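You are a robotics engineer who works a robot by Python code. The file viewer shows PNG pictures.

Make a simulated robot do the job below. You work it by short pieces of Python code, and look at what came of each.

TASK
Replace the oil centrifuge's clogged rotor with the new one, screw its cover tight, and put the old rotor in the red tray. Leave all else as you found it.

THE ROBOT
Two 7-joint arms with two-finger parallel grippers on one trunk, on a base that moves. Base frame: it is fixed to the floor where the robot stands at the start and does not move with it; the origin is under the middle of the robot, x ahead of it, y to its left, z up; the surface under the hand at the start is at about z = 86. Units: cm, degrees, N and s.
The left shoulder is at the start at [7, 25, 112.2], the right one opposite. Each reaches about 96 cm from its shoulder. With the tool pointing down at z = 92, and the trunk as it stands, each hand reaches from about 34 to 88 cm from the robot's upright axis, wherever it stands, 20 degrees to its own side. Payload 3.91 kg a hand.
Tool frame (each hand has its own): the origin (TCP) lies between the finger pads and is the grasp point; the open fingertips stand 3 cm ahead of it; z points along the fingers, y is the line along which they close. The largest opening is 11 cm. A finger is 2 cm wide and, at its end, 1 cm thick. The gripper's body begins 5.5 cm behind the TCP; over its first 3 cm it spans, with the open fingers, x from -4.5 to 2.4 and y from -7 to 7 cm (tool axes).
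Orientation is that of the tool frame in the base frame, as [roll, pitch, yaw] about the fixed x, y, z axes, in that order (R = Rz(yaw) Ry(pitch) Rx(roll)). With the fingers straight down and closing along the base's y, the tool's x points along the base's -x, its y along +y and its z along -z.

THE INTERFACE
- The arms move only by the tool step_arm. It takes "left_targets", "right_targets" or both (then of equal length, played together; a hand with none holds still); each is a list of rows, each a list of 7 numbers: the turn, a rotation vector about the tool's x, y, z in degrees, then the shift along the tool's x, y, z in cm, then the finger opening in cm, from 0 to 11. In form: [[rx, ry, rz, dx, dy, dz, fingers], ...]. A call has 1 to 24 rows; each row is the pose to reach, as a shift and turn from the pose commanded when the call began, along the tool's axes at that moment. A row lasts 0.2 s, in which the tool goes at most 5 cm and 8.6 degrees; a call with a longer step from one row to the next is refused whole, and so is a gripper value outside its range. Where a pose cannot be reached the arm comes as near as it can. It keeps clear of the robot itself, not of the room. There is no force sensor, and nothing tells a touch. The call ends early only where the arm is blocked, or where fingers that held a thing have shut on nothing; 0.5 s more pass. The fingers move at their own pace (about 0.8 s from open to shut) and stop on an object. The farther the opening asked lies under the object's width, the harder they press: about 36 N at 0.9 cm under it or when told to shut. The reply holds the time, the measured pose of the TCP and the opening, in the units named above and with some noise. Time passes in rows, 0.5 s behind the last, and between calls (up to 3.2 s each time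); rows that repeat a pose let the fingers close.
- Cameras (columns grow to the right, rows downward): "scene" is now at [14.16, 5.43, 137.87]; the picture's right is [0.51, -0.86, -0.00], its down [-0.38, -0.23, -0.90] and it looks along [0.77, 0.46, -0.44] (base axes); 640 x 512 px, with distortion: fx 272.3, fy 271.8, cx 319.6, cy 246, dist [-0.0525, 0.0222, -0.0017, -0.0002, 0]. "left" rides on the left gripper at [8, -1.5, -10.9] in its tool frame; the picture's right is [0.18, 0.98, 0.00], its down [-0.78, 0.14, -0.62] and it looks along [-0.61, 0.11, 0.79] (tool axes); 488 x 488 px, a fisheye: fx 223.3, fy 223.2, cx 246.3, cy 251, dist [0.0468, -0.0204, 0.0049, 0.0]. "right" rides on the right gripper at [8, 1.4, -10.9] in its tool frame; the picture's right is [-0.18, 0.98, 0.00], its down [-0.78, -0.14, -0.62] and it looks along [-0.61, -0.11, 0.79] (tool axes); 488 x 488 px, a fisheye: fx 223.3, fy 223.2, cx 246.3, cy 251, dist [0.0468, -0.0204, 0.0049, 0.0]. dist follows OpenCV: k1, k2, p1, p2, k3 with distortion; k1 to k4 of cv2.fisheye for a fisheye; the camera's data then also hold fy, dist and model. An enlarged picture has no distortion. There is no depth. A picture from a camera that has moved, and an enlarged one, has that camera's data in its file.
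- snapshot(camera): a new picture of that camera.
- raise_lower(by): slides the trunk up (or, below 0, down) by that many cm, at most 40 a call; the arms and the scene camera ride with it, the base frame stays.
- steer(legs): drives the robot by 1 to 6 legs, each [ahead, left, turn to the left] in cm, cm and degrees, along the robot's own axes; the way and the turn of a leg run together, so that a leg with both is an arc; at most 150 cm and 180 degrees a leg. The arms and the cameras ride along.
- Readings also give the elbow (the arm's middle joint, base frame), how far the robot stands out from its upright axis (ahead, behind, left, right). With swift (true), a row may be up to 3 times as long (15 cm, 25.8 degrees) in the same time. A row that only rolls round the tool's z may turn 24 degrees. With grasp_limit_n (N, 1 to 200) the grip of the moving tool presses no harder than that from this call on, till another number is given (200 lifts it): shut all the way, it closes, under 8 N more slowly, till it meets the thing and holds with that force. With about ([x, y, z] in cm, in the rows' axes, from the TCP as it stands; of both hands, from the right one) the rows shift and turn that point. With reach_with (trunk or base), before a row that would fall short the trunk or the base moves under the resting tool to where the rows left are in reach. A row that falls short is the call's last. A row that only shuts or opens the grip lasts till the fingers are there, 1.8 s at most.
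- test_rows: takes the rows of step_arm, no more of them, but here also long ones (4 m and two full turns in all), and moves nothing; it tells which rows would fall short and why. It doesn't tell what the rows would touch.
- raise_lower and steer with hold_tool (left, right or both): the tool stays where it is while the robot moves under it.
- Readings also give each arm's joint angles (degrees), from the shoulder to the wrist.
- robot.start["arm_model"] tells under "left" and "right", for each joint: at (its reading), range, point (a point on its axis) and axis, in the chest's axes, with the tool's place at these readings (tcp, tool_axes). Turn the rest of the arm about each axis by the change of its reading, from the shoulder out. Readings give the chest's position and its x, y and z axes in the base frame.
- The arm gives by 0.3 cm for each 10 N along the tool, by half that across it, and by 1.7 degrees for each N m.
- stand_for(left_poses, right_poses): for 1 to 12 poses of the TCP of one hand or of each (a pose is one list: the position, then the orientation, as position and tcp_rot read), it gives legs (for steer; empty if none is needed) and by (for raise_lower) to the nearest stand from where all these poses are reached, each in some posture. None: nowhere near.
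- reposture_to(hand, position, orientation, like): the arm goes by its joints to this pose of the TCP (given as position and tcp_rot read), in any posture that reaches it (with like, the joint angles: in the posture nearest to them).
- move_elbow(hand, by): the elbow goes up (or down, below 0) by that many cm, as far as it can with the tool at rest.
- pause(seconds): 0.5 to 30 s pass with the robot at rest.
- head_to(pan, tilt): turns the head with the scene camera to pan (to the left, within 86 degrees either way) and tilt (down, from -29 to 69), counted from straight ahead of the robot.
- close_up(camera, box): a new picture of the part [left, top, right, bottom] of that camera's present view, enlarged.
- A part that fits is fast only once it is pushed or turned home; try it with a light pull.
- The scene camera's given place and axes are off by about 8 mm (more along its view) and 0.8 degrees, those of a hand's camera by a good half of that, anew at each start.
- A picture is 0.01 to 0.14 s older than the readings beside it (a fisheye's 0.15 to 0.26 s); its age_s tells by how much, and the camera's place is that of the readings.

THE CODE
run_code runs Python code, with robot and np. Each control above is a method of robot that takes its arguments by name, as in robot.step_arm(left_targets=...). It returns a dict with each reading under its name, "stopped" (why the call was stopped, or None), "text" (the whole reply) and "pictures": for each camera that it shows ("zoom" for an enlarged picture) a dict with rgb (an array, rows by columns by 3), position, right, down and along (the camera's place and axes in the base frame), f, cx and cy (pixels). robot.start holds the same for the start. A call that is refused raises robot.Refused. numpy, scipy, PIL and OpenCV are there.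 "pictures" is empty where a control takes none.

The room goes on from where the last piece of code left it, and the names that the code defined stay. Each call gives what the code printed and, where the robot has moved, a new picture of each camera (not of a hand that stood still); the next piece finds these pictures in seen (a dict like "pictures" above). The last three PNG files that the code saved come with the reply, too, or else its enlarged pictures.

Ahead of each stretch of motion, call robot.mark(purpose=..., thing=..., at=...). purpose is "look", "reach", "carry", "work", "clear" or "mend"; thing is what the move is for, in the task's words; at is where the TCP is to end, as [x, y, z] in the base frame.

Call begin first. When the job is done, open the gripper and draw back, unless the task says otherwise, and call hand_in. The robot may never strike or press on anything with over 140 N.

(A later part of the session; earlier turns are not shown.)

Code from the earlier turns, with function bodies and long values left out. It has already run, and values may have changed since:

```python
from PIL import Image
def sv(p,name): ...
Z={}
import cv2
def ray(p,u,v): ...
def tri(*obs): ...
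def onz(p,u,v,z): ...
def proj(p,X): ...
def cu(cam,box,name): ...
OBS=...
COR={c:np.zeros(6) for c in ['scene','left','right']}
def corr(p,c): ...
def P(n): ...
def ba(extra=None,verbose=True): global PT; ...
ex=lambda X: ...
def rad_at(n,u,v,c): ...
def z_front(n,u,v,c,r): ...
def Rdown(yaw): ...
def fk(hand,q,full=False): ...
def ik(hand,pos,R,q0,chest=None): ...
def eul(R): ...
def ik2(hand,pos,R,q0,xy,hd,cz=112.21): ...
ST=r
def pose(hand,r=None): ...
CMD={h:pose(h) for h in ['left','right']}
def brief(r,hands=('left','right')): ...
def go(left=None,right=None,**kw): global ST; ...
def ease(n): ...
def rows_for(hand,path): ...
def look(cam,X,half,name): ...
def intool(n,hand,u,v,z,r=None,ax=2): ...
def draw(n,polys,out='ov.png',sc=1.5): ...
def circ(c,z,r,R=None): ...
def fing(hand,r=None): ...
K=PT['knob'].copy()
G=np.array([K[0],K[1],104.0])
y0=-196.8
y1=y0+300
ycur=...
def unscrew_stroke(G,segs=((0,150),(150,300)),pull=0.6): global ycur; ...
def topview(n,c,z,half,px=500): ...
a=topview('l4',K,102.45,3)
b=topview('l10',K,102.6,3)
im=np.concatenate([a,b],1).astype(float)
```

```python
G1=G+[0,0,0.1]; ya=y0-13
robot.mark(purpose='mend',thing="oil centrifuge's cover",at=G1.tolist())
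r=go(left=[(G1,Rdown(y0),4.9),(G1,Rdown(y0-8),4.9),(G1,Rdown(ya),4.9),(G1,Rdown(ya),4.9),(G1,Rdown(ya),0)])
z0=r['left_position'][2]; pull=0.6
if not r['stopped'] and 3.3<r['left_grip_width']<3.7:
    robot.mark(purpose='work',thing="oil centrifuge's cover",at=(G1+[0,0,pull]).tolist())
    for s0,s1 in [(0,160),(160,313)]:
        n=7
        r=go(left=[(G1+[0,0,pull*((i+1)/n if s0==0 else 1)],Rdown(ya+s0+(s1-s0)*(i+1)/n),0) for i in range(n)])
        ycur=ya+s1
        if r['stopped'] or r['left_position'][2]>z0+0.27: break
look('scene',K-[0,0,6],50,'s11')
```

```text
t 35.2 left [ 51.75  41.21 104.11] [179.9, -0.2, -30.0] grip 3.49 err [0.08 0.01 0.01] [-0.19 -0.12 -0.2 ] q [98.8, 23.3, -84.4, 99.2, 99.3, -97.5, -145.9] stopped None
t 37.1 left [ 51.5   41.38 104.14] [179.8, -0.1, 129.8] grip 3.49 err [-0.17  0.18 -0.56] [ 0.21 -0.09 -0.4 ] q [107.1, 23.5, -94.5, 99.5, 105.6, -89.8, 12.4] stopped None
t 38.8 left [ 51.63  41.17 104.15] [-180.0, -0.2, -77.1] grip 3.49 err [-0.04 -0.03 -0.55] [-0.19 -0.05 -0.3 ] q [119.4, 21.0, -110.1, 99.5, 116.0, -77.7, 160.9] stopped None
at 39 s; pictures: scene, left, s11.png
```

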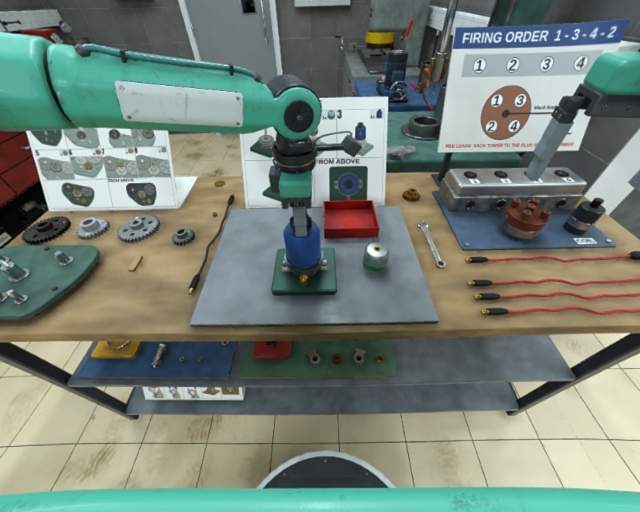

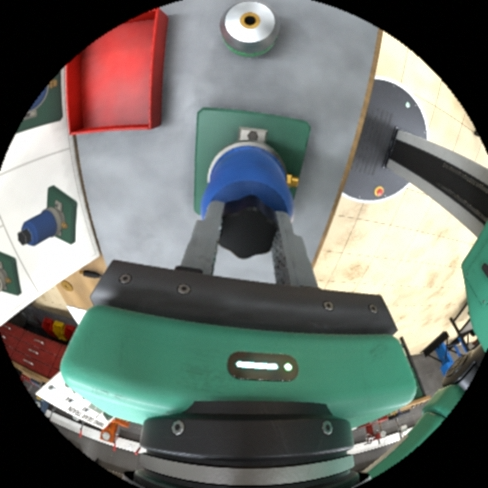

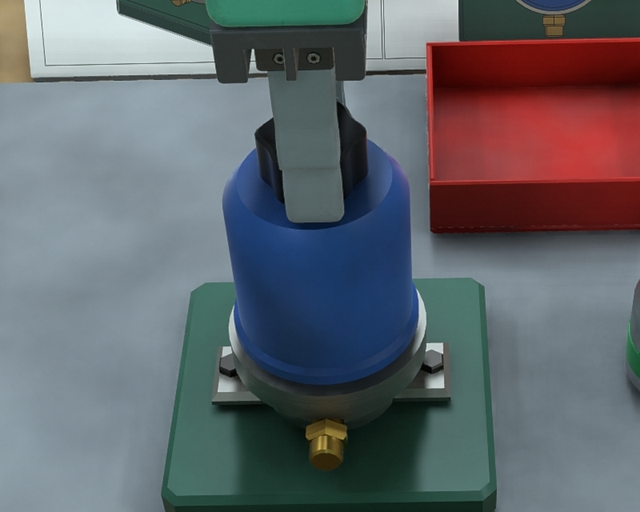

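```python
def profile(n,pts):
    uv=proj(P(n),pts.reshape(-1,3)).reshape(pts.shape[:-1]+(2,)).astype('float32')
    return cv2.remap(np.ascontiguousarray(Z[n]['rgb']).astype('float32'),uv[...,0],uv[...,1],cv2.INTER_LINEAR)
az=np.radians(np.linspace(160,240,120)); zs=np.linspace(94.5,91.5,300)
ims=[]
for n in ['s4','s5','s6','s8','s10','s11']:
    pts=np.stack(np.broadcast_arrays(K[0]+3.9*np.cos(az)[None],K[1]+3.9*np.sin(az)[None],zs[:,None]),-1)
    a=profile(n,pts); 
    zs2=np.linspace(101.5,99.5,200)
    pts=np.stack(np.broadcast_arrays(K[0]+2.9*np.cos(az)[None],K[1]+2.9*np.sin(az)[None],zs2[:,None]),-1)
    b=profile(n,pts); ims.append(np.concatenate([b,a],0))
    bl=(a[...,2]-a[...,0])[:,20:100].mean(1); i=np.argmin(np.gradient(bl))
    g=np.gradient(cv2.GaussianBlur(b[:,5:40].mean((1,2))[:,None],(1,9),0)[:,0]); j=np.argmax(g[40:])+40
    print(n,round(zs[i],3),round(zs2[j],3))
Image.fromarray(np.clip(np.concatenate(ims,1)*1.7,0,255).astype('uint8')).resize((1080,750)).save('pr.png')
look('scene',[K[0]-2,K[1],93],20,'s11b');look('right',[K[0],K[1]-3,93],18,'r11b')
```

```text
s4 92.574 100.204
s5 92.584 100.204
s6 92.684 100.324
s8 92.824 100.465
s10 92.804 100.455
s11 92.935 100.595
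at 39 s; pictures: pr.png, s11b.png, r11b.png
```

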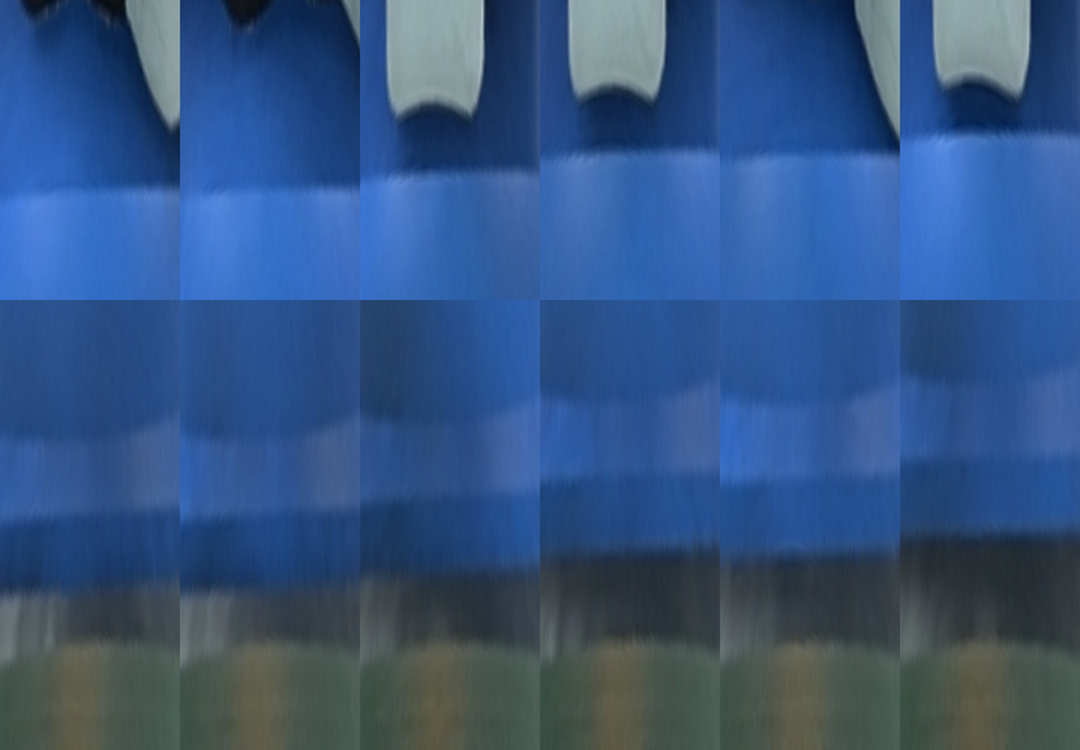

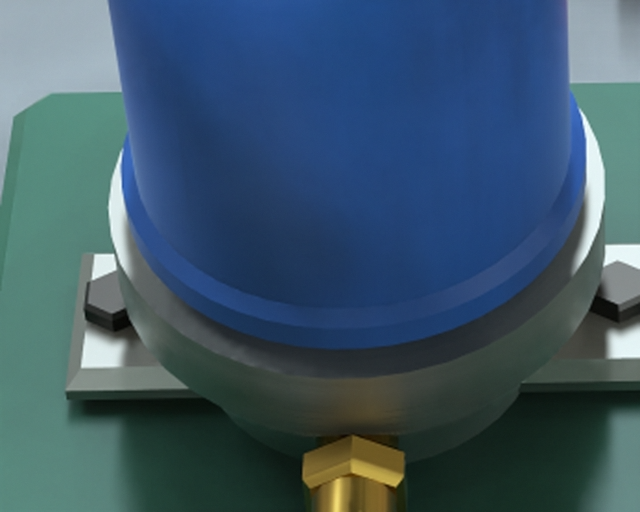

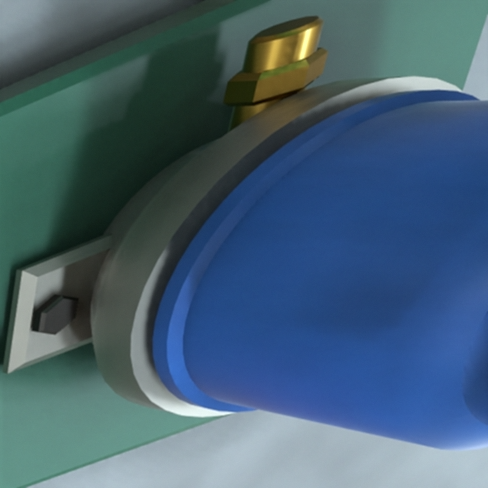

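```python
def rewind(G,ya,yb,op=6.0):
    fr=np.cumsum([18]+[23.5]*11+[16,7.5]); fr=fr/fr[-1]
    if abs(yb-ya)<290:
        n=int(np.ceil((abs(yb-ya)-41.5)/23.5)); fr=np.cumsum([18]+[23.5]*n+[16,7.5]); fr=fr/fr[-1]
    return [(G,Rdown(ya),0),(G,Rdown(ya),op)]+[(G,Rdown(ya+(yb-ya)*f),op) for f in fr]+[(G,Rdown(yb),0)]
def unscrew_stroke(G,segs=((0,185),(185,300)),pull=0.6):
    global ycur
    robot.mark(purpose='reach',thing="oil centrifuge's cover",at=G.tolist())
    r=go(left=rewind(G,y1,y0)); z0=r['left_position'][2]
    if r['stopped'] or not 3.3<r['left_grip_width']<3.7: return 'bad'
    robot.mark(purpose='work',thing="oil centrifuge's cover",at=(G+[0,0,pull]).tolist())
    for s0,s1 in segs:
        n=int(np.ceil((s1-s0)/23.5))
        r=go(left=[(G+[0,0,pull*((i+1)/n if s0==0 else 1)],Rdown(y0+s0+(s1-s0)*(i+1)/n),0) for i in range(n)])
        ycur=y0+s1
        if r['stopped']: return 'bad'
        if r['left_position'][2]>z0+0.27: return 'free'
    return 'held'
def cover_h(n):
    look('scene',K-[0,0,6],50,n)
    zs=np.linspace(95,91.5,350)
    a=profile(n,np.stack(np.broadcast_arrays(K[0]+3.9*np.cos(az)[None],K[1]+3.9*np.sin(az)[None],zs[:,None]),-1))
    bl=(a[...,2]-a[...,0])[:,20:100].mean(1); i=np.where(bl>0.5*(bl[-30:].mean()+35))[0]; i=np.argmin(np.gradient(bl))
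    zs2=np.linspace(101.9,99.5,240)
    b=profile(n,np.stack(np.broadcast_arrays(K[0]+2.9*np.cos(az)[None],K[1]+2.9*np.sin(az)[None],zs2[:,None]),-1))
    g=np.gradient(cv2.GaussianBlur(b[:,5:40].mean((1,2))[:,None],(1,9),0)[:,0]); j=np.argmax(g[60:])+60
    return round(zs[i]-92.574,3),round(zs2[j]-100.204,3)
print(unscrew_stroke(G+[0,0,0.35]),ycur)
print(cover_h('s12'))
```

```text
t 43.1 left [ 51.7   41.15 104.38] [-179.9, -0.2, -17.0] grip 3.5 err [ 0.03 -0.05  0.03] [ 0.04 -0.22 -0.2 ] q [99.0, 23.3, -84.2, 99.3, 99.3, -97.7, -132.8] stopped None
t 45.2 left [ 51.53  41.22 104.43] [-179.9, -0.1, 167.7] grip 3.49 err [-0.14  0.02 -0.52] [-0.08  0.12 -0.5 ] q [109.8, 23.1, -97.6, 99.1, 108.1, -87.6, 49.3] stopped None
t 46.7 left [ 51.57  41.23 104.52] [-180.0, -0.3, -76.6] grip 3.49 err [-0.1   0.03 -0.43] [-0.29 -0.07  0.2 ] q [119.9, 20.9, -110.1, 99.3, 116.4, -77.8, 161.1] stopped None
held 103.19999999999999
(np.float64(0.5), np.float64(0.521))
at 47 s; pictures: scene, s12.png
```

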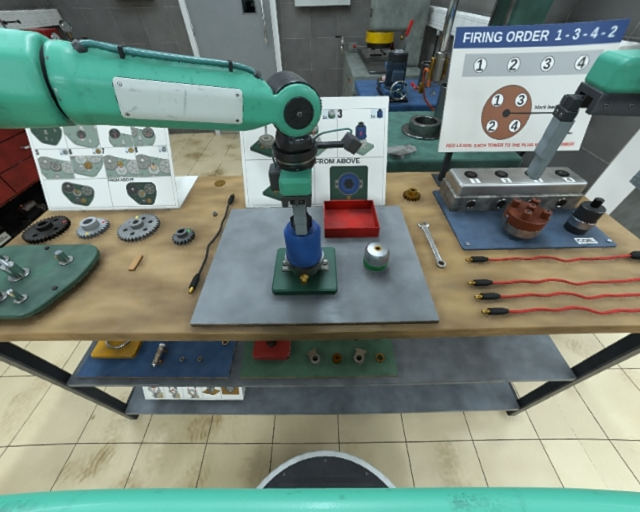

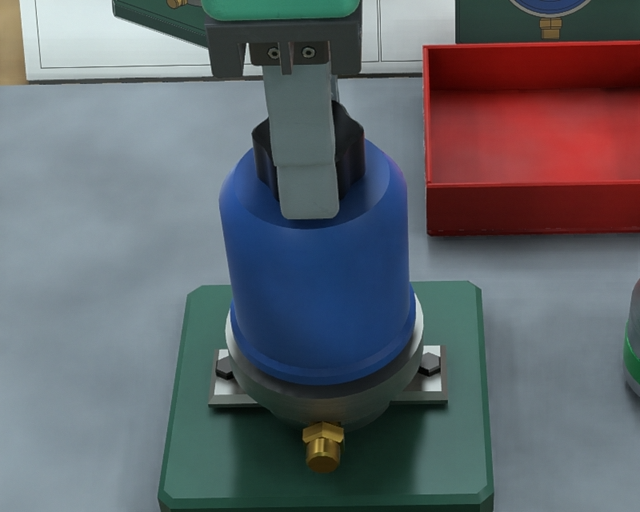

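```python
print(unscrew_stroke(G+[0,0,0.47],segs=((0,300),)),ycur)
print(cover_h('s13'))
```

```text
t 51.1 left [ 51.63  41.22 104.34] [179.8, -0.1, -17.0] grip 3.5 err [-0.04  0.02 -0.13] [-0.22 -0.04 -0.2 ] q [98.9, 23.4, -84.0, 99.1, 99.6, -97.7, -132.9] stopped None
t 54.2 left [ 51.58  41.2  104.99] [179.9, -0.1, -76.7] grip 3.49 err [-0.09  0.   -0.08] [-0.12  0.07  0.1 ] q [119.8, 20.9, -109.7, 98.8, 116.6, -78.6, 160.9] stopped None
free 103.19999999999999
(np.float64(1.042), np.float64(1.063))
at 54 s; pictures: scene, left, s13.png
```

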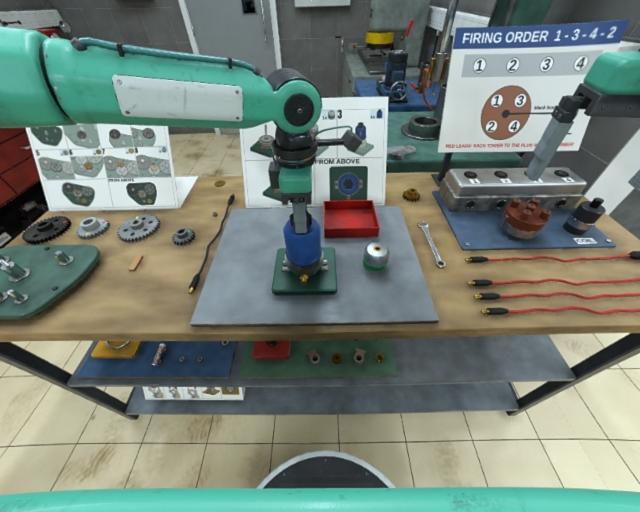

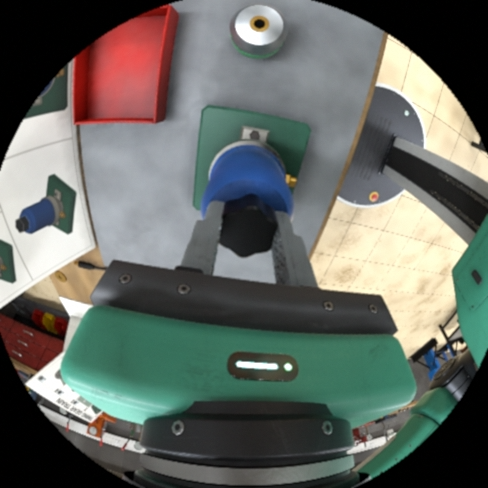

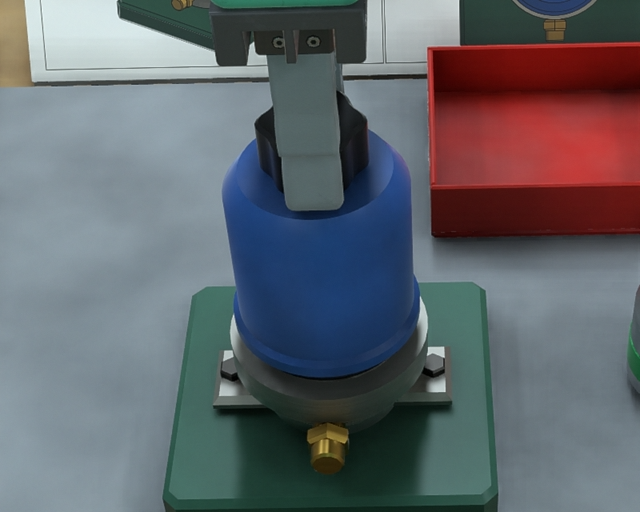

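```python
cu('left',[175,130,320,275],'l13'); FREE=dict(cmd=CMD['left'],meas=pose('left'),q=ST['left_joint angles']); ST13=ST
p0=CMD['left'][0].copy()
robot.mark(purpose='carry',thing="oil centrifuge's cover",at=[46.5,64,112])
r=go(left=[(p0+[0,0,10.2*e_],Rdown(y1),0) for e_ in ease(9)])
look('scene',[K[0],K[1],99],55,'s14')
```

```text
t 56.2 left [ 51.78  41.16 115.29] [179.9, -0.1, -76.8] grip 3.49 err [ 0.11 -0.04  0.02] [-0.12  0.07 -0.  ] q [126.4, 20.3, -105.0, 92.0, 123.8, -88.2, 157.0] stopped None
at 56 s; pictures: scene, left, l13.png, s14.png
```

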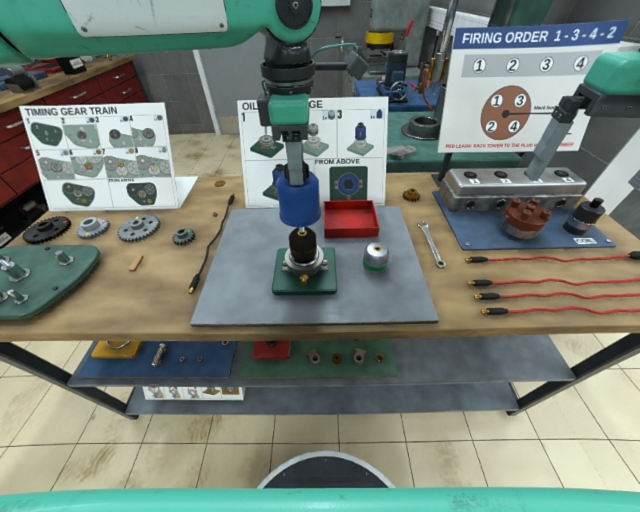

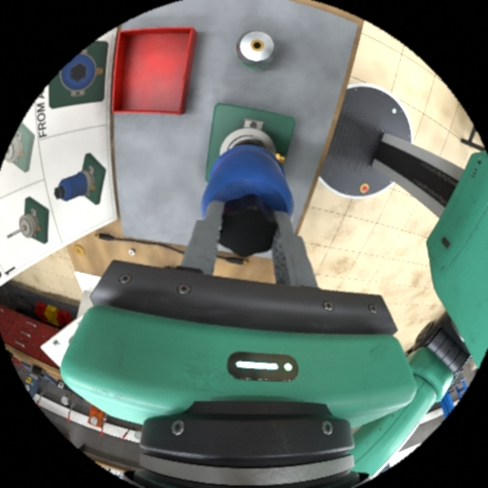

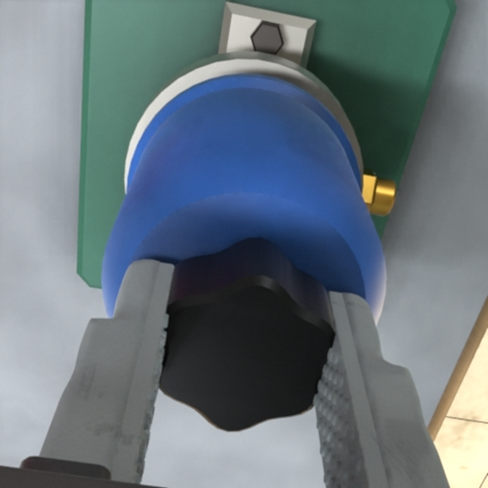

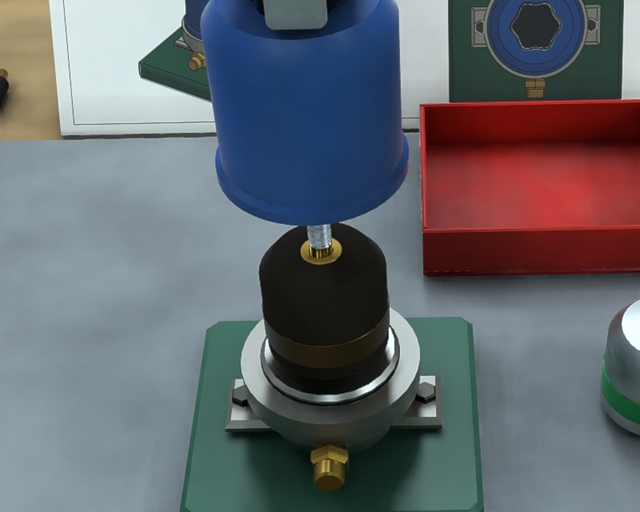

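```python
print('old top',rad_at('s14',321,251,K),rad_at('s14',260,275,K),rad_at('s14',386,275,K))
CMD['right']=pose('right')
pl0=CMD['left'][0].copy(); LP=np.array([46.3,65.5,113.0]); yl=22
pr0=CMD['right'][0].copy(); H=np.array([K[0],K[1],106.5]); yr=13
n=13; e=ease(n); t=np.arange(1,n+1)/n
lp=[(pl0+(LP-pl0)*[e[i],e[i],t[i]**2],Rdown(y1+(yl-y1)*(0.5*t[i]+0.5*e[i])),0) for i in range(n)]
def bez(pts,s):
    pts=[np.array(p,float) for p in pts]
    while len(pts)>1: pts=[a+(b-a)*s for a,b in zip(pts[:-1],pts[1:])]
    return pts[0]
n=19; e=ease(n)
rp=[(bez([pr0,pr0+[0,14,-2],H+[0,0,9],H],e[i]),Rdown(yr*e[i]),11-2.5*e[i]) for i in range(n)]
lp2=lp+[lp[-1]]*(n-len(lp))
print([round(float(np.linalg.norm((a[0]-b[0])[:2])),0) for a,b in zip(lp2,rp)])
tr=robot.test_rows(left_targets=rows_for('left',lp2),right_targets=rows_for('right',rp))['text'];print(tr)
if 'every row' in tr:
    robot.mark(purpose='reach',thing='clogged rotor',at=[float(K[0]),float(K[1]),97.7])
    r=go(left=lp,right=rp)
    look('right',[K[0],K[1],99],60,'r15');look('left',[K[0],K[1],98],35,'l15');look('scene',[K[0],K[1],100],40,'s15'); ST15=ST
```

```text
old top (0.01, 99.18) (2.76, 98.25) (-2.77, 97.59)
[39.0, 39.0, 40.0, 40.0, 39.0, 39.0, 38.0, 37.0, 35.0, 34.0, 32.0, 30.0, 29.0, 27.0, 26.0, 25.0, 25.0, 25.0, 25.0]
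every row is in reach
t 61.1 left [ 46.24  65.29 112.81] [-179.5, -0.2, -158.0] grip 3.49 err [-0.06 -0.21 -0.19] [-0.54 -0.    0.  ] q [118.9, 51.9, -97.8, 102.2, 110.8, -100.6, 60.2] stopped None
t 61.1 right [ 51.54  41.21 106.66] [-179.6, -0.1, -167.1] grip 8.6 err [-0.13  0.01  0.16] [-0.41  0.01 -0.1 ] q [110.5, 12.9, -95.3, 91.0, -70.1, 89.5, -103.0] stopped None
at 61 s; pictures: scene, right, left, r15.png, l15.png, s15.png
```

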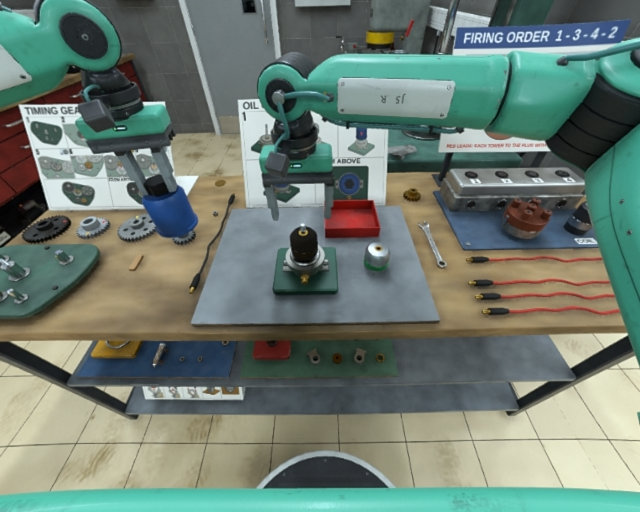

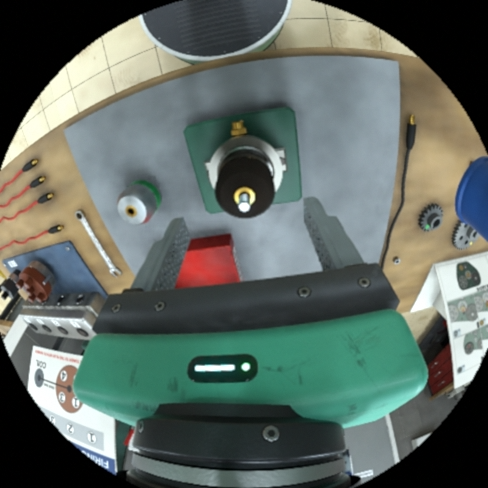

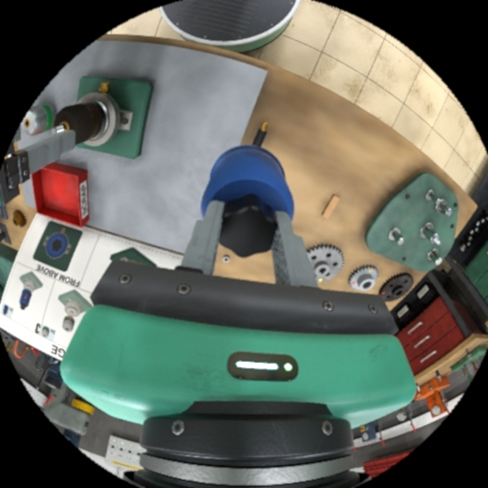

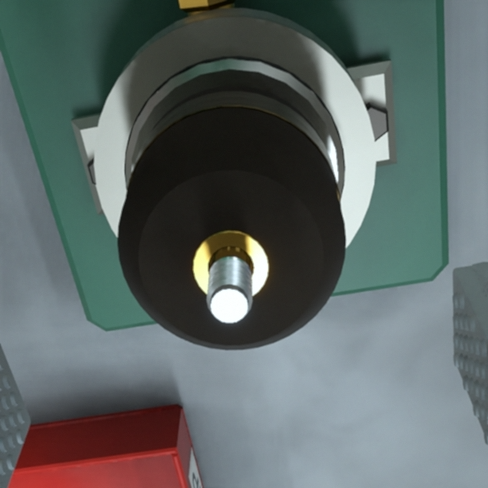

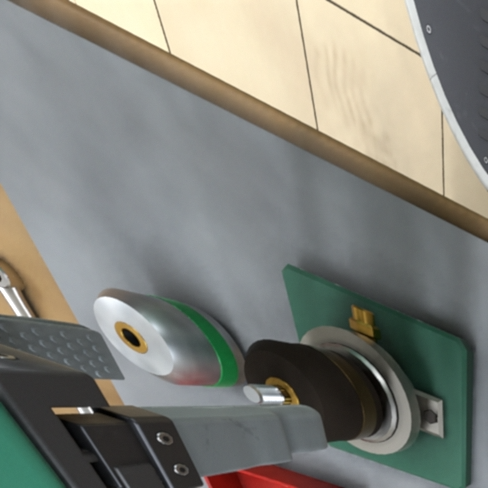

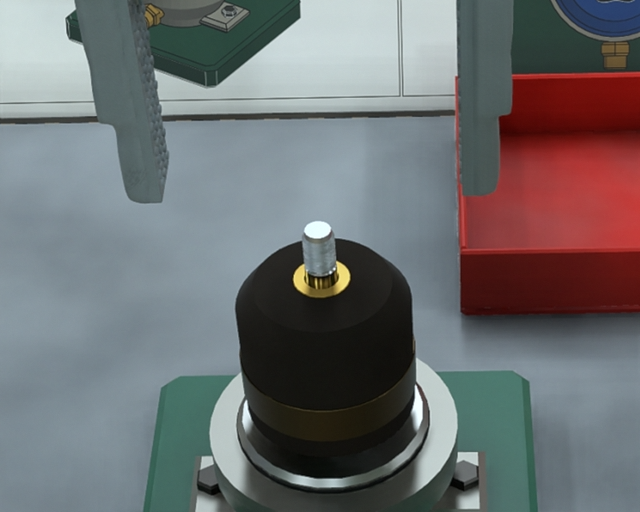

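```python
print('tip',tri((P('s15'),318.5,229),(P('r15'),229.5,305),(P('l15'),252,393)),tri((P('s15'),318.5,229),(P('r15'),229.5,305)))
print('old',tri((P('s15'),321.5,279),(P('r15'),231,265)))
look('right',PT['rot'],30,'r15n');print(proj(P('r15n'),PT['rot']))
cu('right',[150,150,350,290],'r15f')
draw('r15f',fing('right')+[circ(K,99.1,2.0),circ(K,92.6,4.18)],'ov2.png',2)
look('right',[K[0],K[1],100],20,'r15t')
draw('s15',fing('right')+[circ(K,99.1,2.0),circ(K,92.6,4.18)],'ov1.png')
```

```text
tip (array([ 51.5 ,  41.01, 101.37]), [0.09, 0.14, 0.08]) (array([ 51.45,  40.98, 101.49]), [0.11, 0.11])
old (array([51.43, 41.  , 99.46]), [0.12, 0.12])
[[268.25 257.01]]
at 61 s; pictures: ov2.png, r15t.png, ov1.png
```

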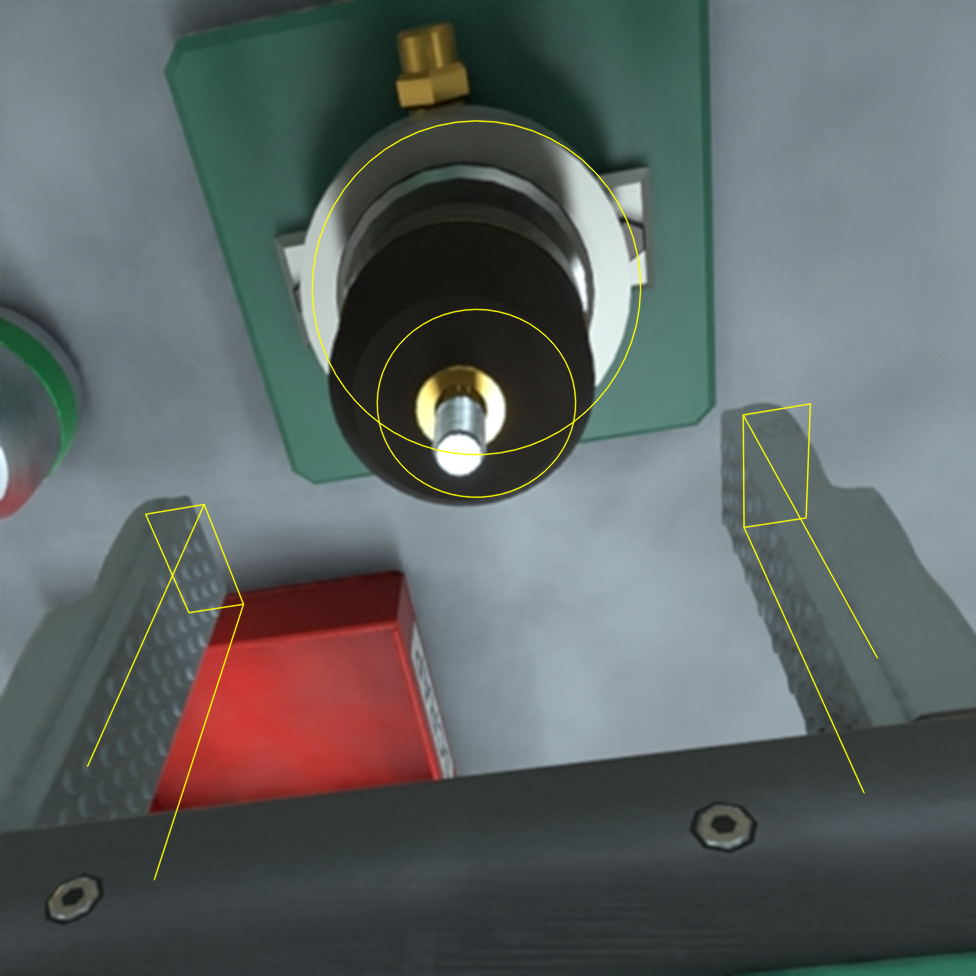

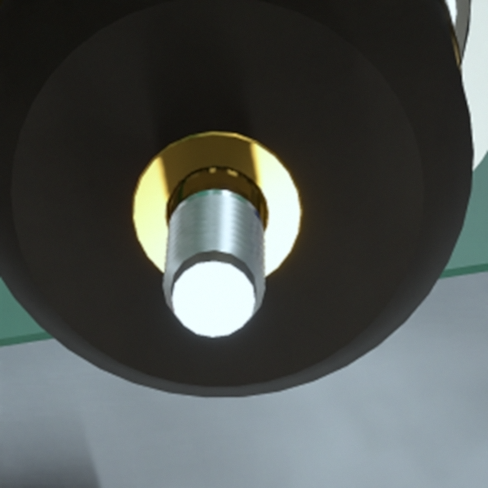

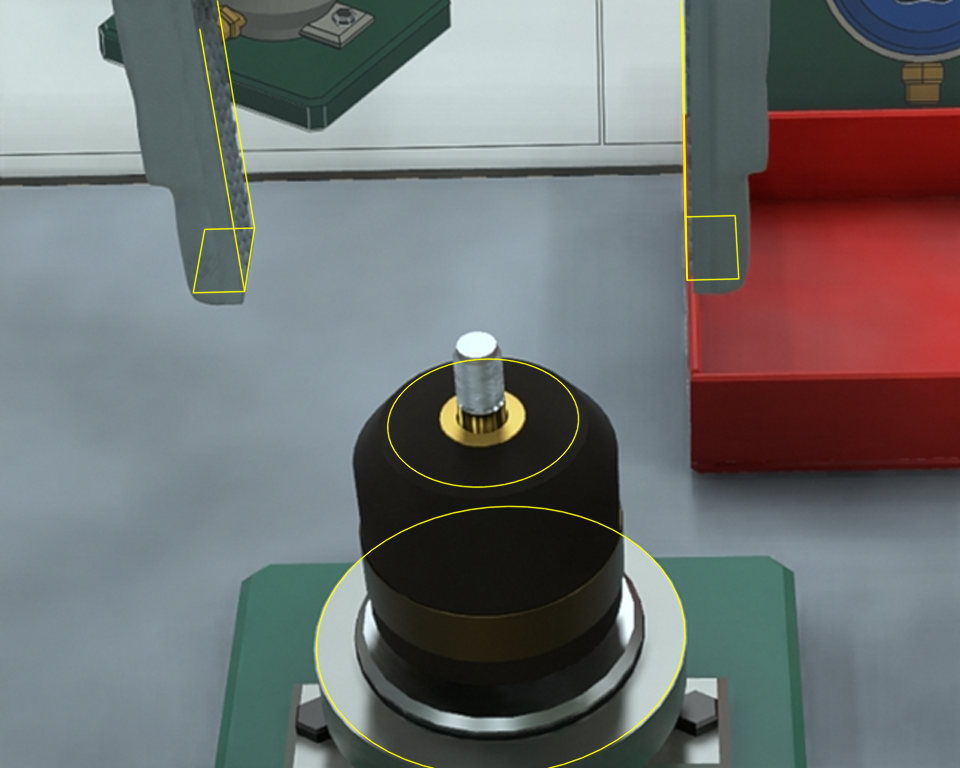

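View /workdir/runs/start0/r15n.png

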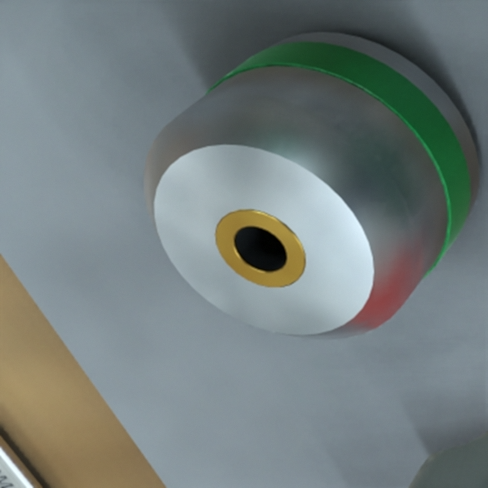

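```python
OBS['tip']=[('s15',318.5,229),('r15',229.5,305),('r15t',213.5,299),('l15',252,393)]
OBS['old']=[('s15',321.5,279),('r15',231,265),('s14',321,251)]
OBS['rot']+=[('r15n',260.5,248.5),('l15',131,337)]
ex=lambda X:[(X['mnr'][2]-X['mnl'][2])/0.03,(X['p1'][2]-X['p3'][2])/0.1]+list((X['tip']-X['knob'])[:2]/0.02)+list((X['tip']-X['old'])[:2]/0.03)
ba(ex)
K=np.r_[PT['tip'][:2],PT['knob'][2]]
print(intool('r15f','right',95,248.5,3.3),intool('r15f','right',361,205,3.3))
pr,Rr=pose('right')
print('tip in tool',intool('r15t','right',213.5,299,pr[2]-PT['tip'][2]),onz(P('r15t'),213.5,299,PT['tip'][2]),onz(P('s15'),318.5,229,PT['tip'][2]))
print('spindle dia',np.linalg.norm(onz(P('r15t'),163,290,PT['tip'][2]-.2)-onz(P('r15t'),265,290,PT['tip'][2]-.2)),'tip dia',np.linalg.norm(onz(P('r15t'),172,299,PT['tip'][2])-onz(P('r15t'),255,299,PT['tip'][2])))
print('hole dia',np.linalg.norm(onz(P('s2_n'),305.5,155.5,PT['rot'][2])-onz(P('s2_n'),371,155.5,PT['rot'][2])),'bush',np.linalg.norm(onz(P('s2_n'),285,156,PT['rot'][2])-onz(P('s2_n'),393,156,PT['rot'][2])),np.linalg.norm(onz(P('r15t'),133,211,PT['old'][2])-onz(P('r15t'),301,211,PT['old'][2])))
```

```text
cost 78.39075122396082
scene [ 0.3  -0.49 -0.52 -0.64 -0.65  0.98] [0.13 0.13 0.1  0.14 0.11 0.07]
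left [ 0.11  0.21  0.08  0.3  -0.44 -0.43] [0.04 0.09 0.11 0.09 0.08 0.09]
right [ 0.23  0.27  0.33  0.27 -0.02 -0.33] [0.05 0.09 0.12 0.13 0.09 0.06]
rot [57.05 25.93 92.59] [0.05 0.04 0.14] [0.02, 0.05, 0.01, 0.02, 0.02, 0.05, 0.04, 0.03, 0.04, 0.06, 0.08, 0.05, 0.08, 0.17]
ring [61.07 10.34 86.65] [0.08 0.05 0.15] [0.03, 0.08, 0.1, 0.03, 0.04, 0.09, 0.07]
bb [69.    3.25 86.98] [0.12 0.06 0.16] [0.04, 0.07, 0.01, 0.01, 0.07, 0.11]
mnr [45.04 12.14 86.91] [0.07 0.05 0.15] [0.07, 0.08, 0.18, 0.07, 0.01, 0.08]
p1 [63.6   4.35 86.47] [0.1  0.06 0.15] [0.06, 0.05, 0.12, 0.07, 0.13]
p2 [56.37  4.85 86.4 ] [0.09 0.06 0.15] [0.03, 0.03, 0.05, 0.09, 0.08]
p3 [52.69  4.04 86.44] [0.09 0.06 0.15] [0.05, 0.03, 0.08, 0.07, 0.08]
mnl [33.89 60.67 86.91] [0.05 0.05 0.15] [0.05, 0.09, 0.03, 0.12]
bl [40.85 65.05 86.51] [0.05 0.06 0.17] [0.04, 0.07, 0.06, 0.11, 0.03]
gear [57.51 77.16 88.33] [0.07 0.11 0.18] [0.02, 0.11, 0.04, 0.04, 0.04]
nut [68.27 73.4  86.85] [0.17 0.27 0.27] [0.08, 0.06, 0.01, 0.05]
knob [ 51.64  41.23 102.63] [0.03 0.03 0.14] [0.01, 0.08, 0.08, 0.06, 0.07, 0.06]
rb [52.69 36.99 90.12] [0.04 0.04 0.16] [0.02, 0.04, 0.03, 0.03]
tfl [63.46 39.37 90.53] [0.05 0.04 0.17] [0.1, 0.13, 0.13, 0.21]
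tfr [66.81 25.83 90.38] [0.07 0.05 0.16] [0.11, 0.02, 0.07, 0.02, 0.07, 0.07]
tip [ 51.64  41.22 101.44] [0.03 0.04 0.14] [0.04, 0.03, 0.05, 0.04]
old [51.64 41.22 99.34] [0.04 0.04 0.15] [0.01, 0.02, 0.02]
[ 0.82 -4.33  3.3 ] [0.84 4.39 3.3 ]
tip in tool [-0.12  0.02  5.22] [ 51.66  41.22 101.44] [ 51.55  41.18 101.44]
spindle dia 0.9912425519914918 tip dia 0.7992858607456256
hole dia 1.086569511560196 bush 1.7913291209417956 1.7728468745781154
at 61 s; pictures: none, as the robot has not moved
```

```python
CMD['right']=pose('right')
p0=CMD['right'][0]; GO=np.array([K[0],K[1],97.95])
e=ease(7)
path=[(np.r_[p0[:2]+(GO-p0)[:2]*min(1,2*e[i]),p0[2]+(GO-p0)[2]*e[i]],Rdown(yr),8.5-1.0*(i+1)/7) for i in range(7)]+[(GO,Rdown(yr),0)]
r=go(right=path); ST16=ST
cu('right',[160,140,330,310],'r16'); look('scene',[K[0],K[1],98],40,'s16'); cu('right',[215,215,285,285],'r16t')
```

```text
t 63.7 right [51.71 41.27 97.94] [179.8, -0.1, -166.9] grip 5.69 err [ 0.07  0.05 -0.01] [0.17 0.14 0.1 ] q [104.2, 13.1, -100.0, 94.1, -76.6, 82.1, -101.5] stopped None
at 64 s; pictures: scene, right, r16.png, s16.png, r16t.png
```

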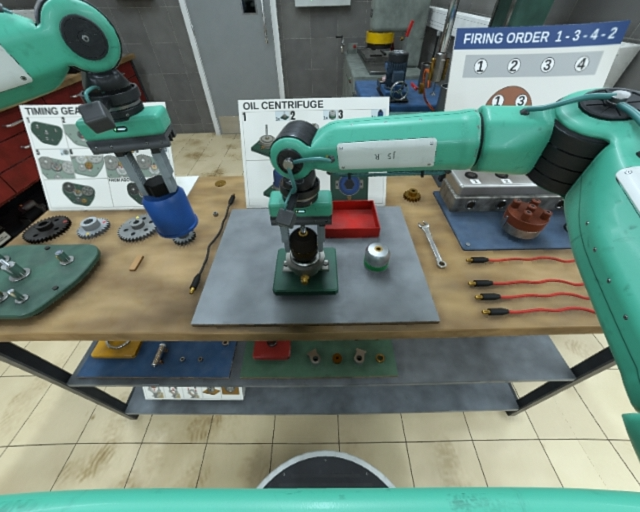

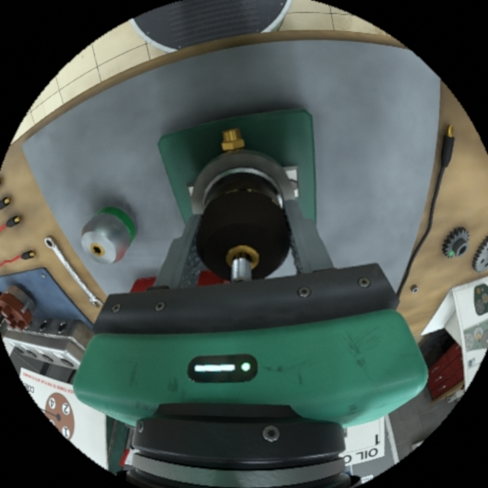

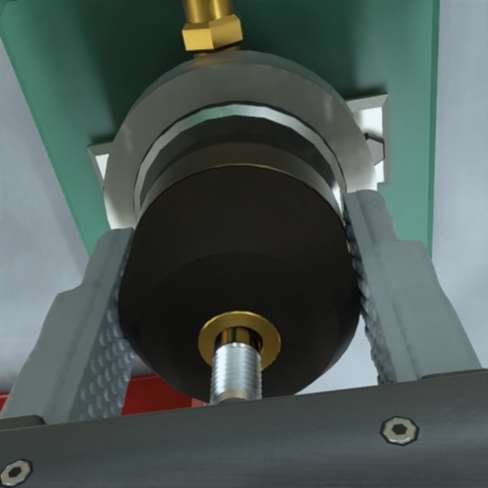

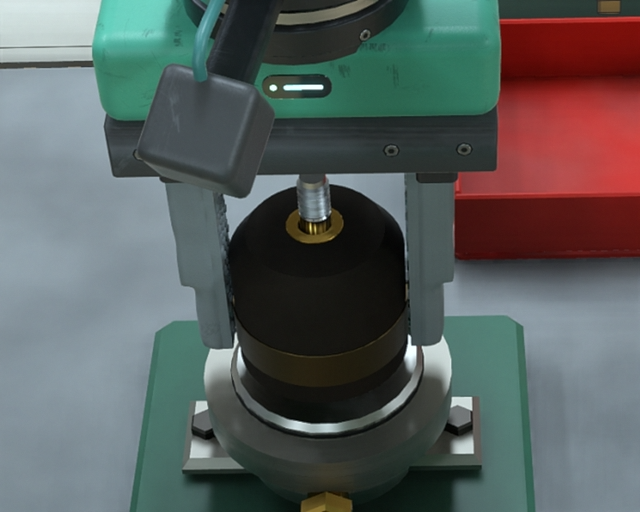

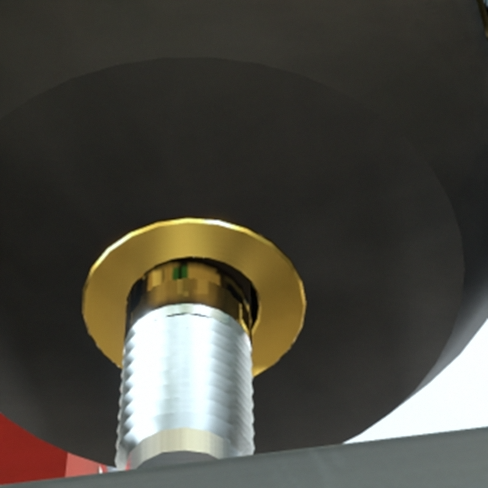

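```python
TR=np.mean([onz(P('s2_c'),u,v,90.45) for u,v in [(291,163),(562,160),(529,27),(288,31)]],0);print('tray',TR,[onz(P('s2_c'),u,v,90.45) for u,v in [(291,163),(562,160),(529,27),(288,31)]])
robot.mark(purpose='carry',thing='clogged rotor',at=[float(TR[0]),float(TR[1]),91.6])
r=go(right=[(GO+[0,0,8.7*e_],Rdown(yr),0) for e_ in ease(10)]); ST17=ST; C17=CMD['right']
cu('right',[215,215,285,285],'r17t');cu('right',[160,110,330,280],'r17'); look('scene',[K[0],K[1],101],45,'s17');look('left',[K[0],K[1],100],25,'l17')
```

```text
tray [70.91 33.94 90.45] [array([63.79, 39.45, 90.45]), array([66.72, 25.86, 90.45]), array([78.07, 28.47, 90.45]), array([75.05, 42.  , 90.45])]
t 66.2 right [ 51.61  41.28 106.6 ] [179.8, -0.1, -166.9] grip 5.69 err [-0.03  0.06 -0.05] [0.17 0.14 0.1 ] q [110.6, 13.0, -95.5, 91.1, -70.1, 88.7, -103.4] stopped None
at 66 s; pictures: scene, right, r17.png, s17.png, l17.png
```

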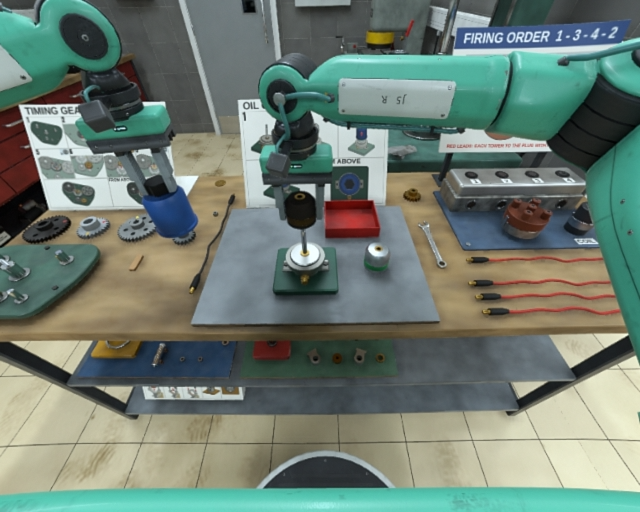

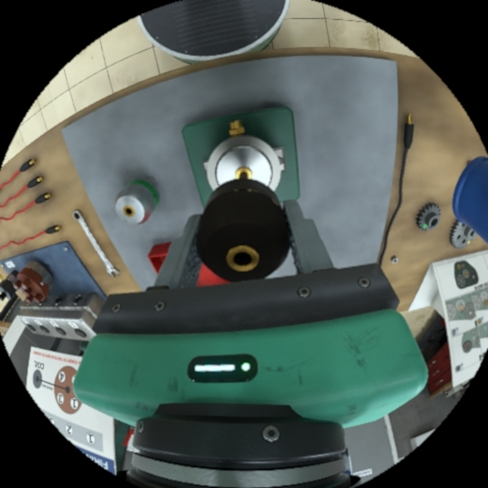

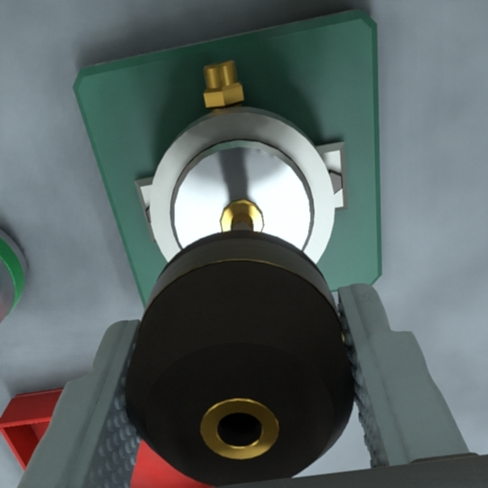

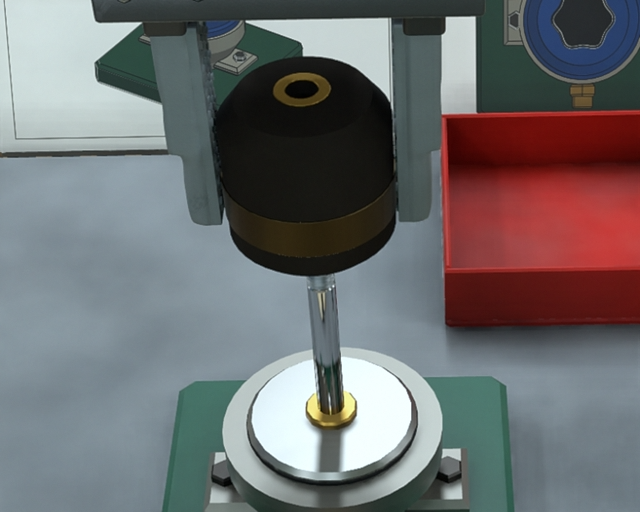

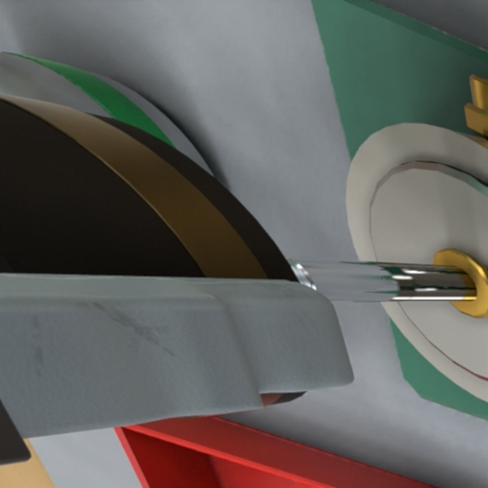

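```python
print('collar',rad_at('s17',331,407,K))
nrm=np.array([0.975,0.221,0])
def onplane(n,u,v,pt,nr):
    o,d=ray(P(n),u,v); return o+d*((np.array(pt)-o)@nr)/(d@nr)
bi=onz(P('s2_c'),410,32,90.45);print('back inner top',bi,'floor',onplane('s2_c',410,71.5,bi,nrm))
fo=onz(P('s2_c'),425,162.5,90.45);print('front outer',fo,'bottom',onplane('s2_c',425,211,fo,nrm))
cb=onz(P('s2_c'),560,53,86.0);print('card bottom',cb,cb@nrm,'tray n',TR@nrm)
print('card top',tri((P('S00'),394,199),(corr(seen['scene'],COR['scene']),389,96)))
```

```text
collar (0.04, 93.63)
back inner top [76.29 35.1  90.45] floor [76.32 34.95 87.62]
front outer [65.17 32.7  90.45] bottom [65.21 32.5  87.03]
card bottom [82.07 26.39 86.  ] 85.85456558407414 tray n 76.63693300849968
card top (array([ 97.83,  28.21, 112.11]), [0.03, 0.03])
at 66 s; pictures: none, as the robot has not moved
```

```python
p0=CMD['right'][0].copy(); T=np.array([70.5,33.85,91.6])
n=15;e=ease(n)
path=[(bez([p0,p0+[0,0,5],[T[0],T[1],110],[T[0],T[1],101],T],e[i]),Rdown(yr),0) for i in range(n)]
print(np.array([p[0] for p in path]))
tr=robot.test_rows(right_targets=rows_for('right',path))['text'];print(tr)
if 'every row' in tr:
    robot.mark(purpose='carry',thing='clogged rotor',at=T.tolist())
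    r=go(right=path)
    look('scene',T,40,'s18');cu('right',[215,215,285,285],'r18t');look('right',PT['rot'],30,'r18n');print(proj(P('r18n'),PT['rot']))
```

```text
[[ 51.65  41.21 106.9 ]
 [ 51.89  41.12 107.53]
 [ 52.7   40.81 108.3 ]
 [ 54.36  40.16 108.92]
 [ 56.87  39.18 109.14]
 [ 59.95  37.97 108.74]
 [ 63.13  36.73 107.63]
 [ 65.94  35.63 105.82]
 [ 68.08  34.8  103.44]
 [ 69.44  34.26 100.74]
 [ 70.15  33.99  97.98]
 [ 70.42  33.88  95.45]
 [ 70.49  33.85  93.42]
 [ 70.5   33.85  92.08]
 [ 70.5   33.85  91.6 ]]
every row is in reach
t 69.4 right [70.46 33.84 91.41] [179.8, -0.1, -166.9] grip 5.69 err [-0.04 -0.01 -0.19] [0.17 0.14 0.1 ] q [96.0, 16.5, -102.9, 67.5, -80.3, 81.6, -130.6] stopped None
[[ 128.34 -212.02]]
at 69 s; pictures: scene, right, s18.png, r18t.png, r18n.png
```

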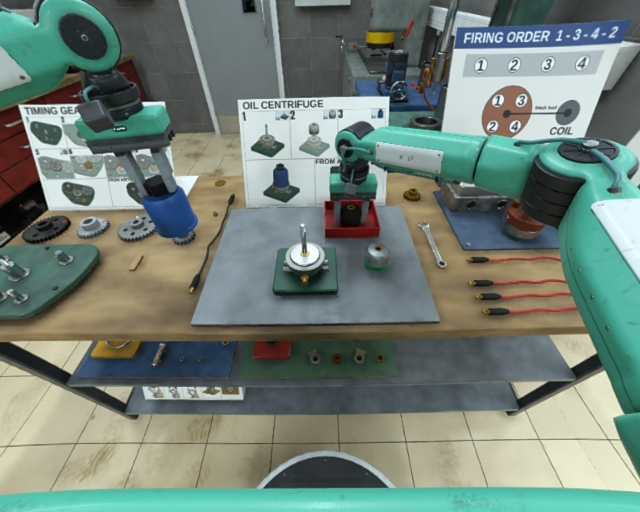

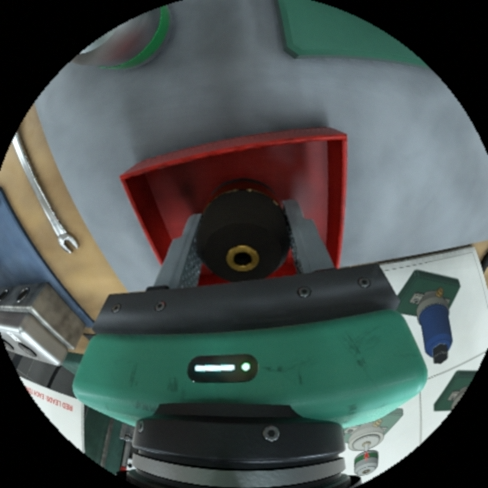

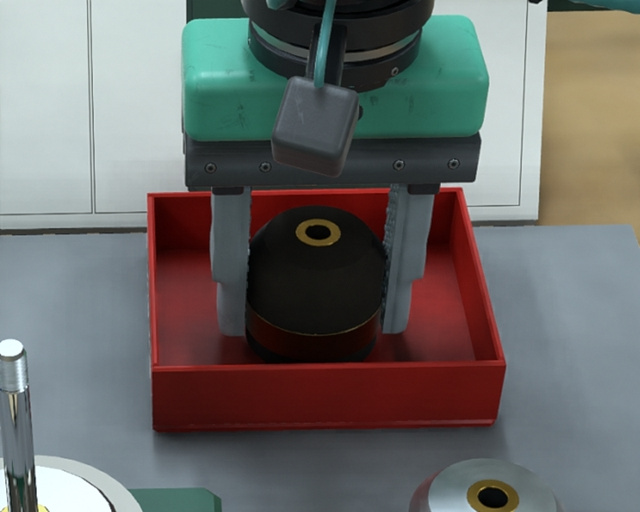

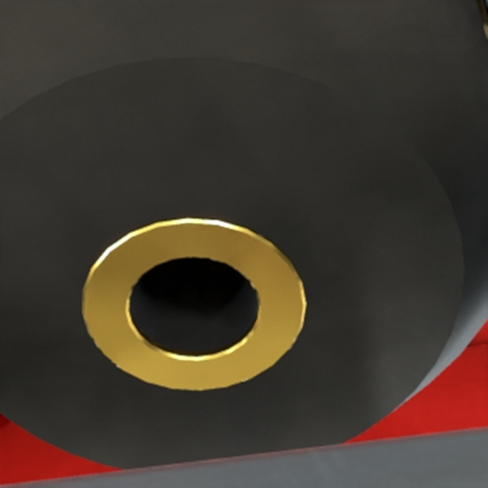

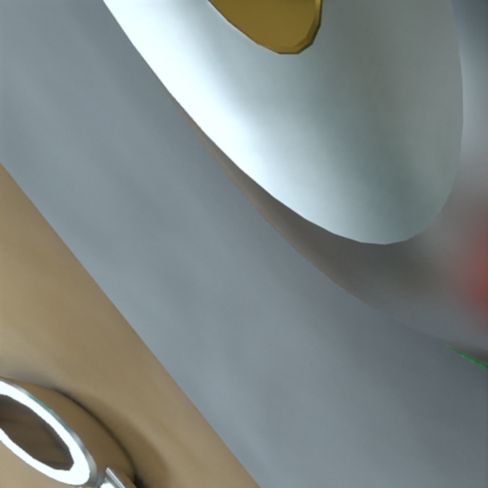

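```python
RN=PT['rot'].copy()
robot.mark(purpose='clear',thing='clogged rotor',at=[float(T[0]),float(T[1]),98.0])
r=go(right=[(T,Rdown(yr),8.0)]+[(T+[0,0,z],Rdown(yr),8.0) for z in (0.8,2.6,4.8,6.4)])
p0=CMD['right'][0].copy(); HN=np.array([RN[0],RN[1],97.6])
robot.mark(purpose='reach',thing='new rotor',at=[float(RN[0]),float(RN[1]),91.2])
n=9;e=ease(n)
r=go(right=[(bez([p0,p0+[-1,-0.5,3],HN+[0,0,4],HN],e[i]),Rdown(yr),8.0) for i in range(n)]); ST19=ST
look('right',RN,25,'r19n');print(proj(P('r19n'),RN)); look('scene',[64,30,91],50,'s19')
```

```text
t 71.1 right [70.39 33.97 97.75] [179.8, -0.1, -167.0] grip 7.97 err [-0.11  0.12 -0.25] [ 0.17  0.14 -0.  ] q [100.2, 16.6, -100.5, 67.2, -78.0, 86.7, -130.9] stopped None
t 73.9 right [57.18 25.92 97.61] [179.8, -0.1, -167.0] grip 7.97 err [ 0.13 -0.01  0.01] [ 0.17  0.14 -0.  ] q [104.1, 34.2, -101.3, 103.3, -79.5, 83.9, -112.9] stopped None
[[241.37 247.13]]
at 74 s; pictures: scene, right, r19n.png, s19.png
```

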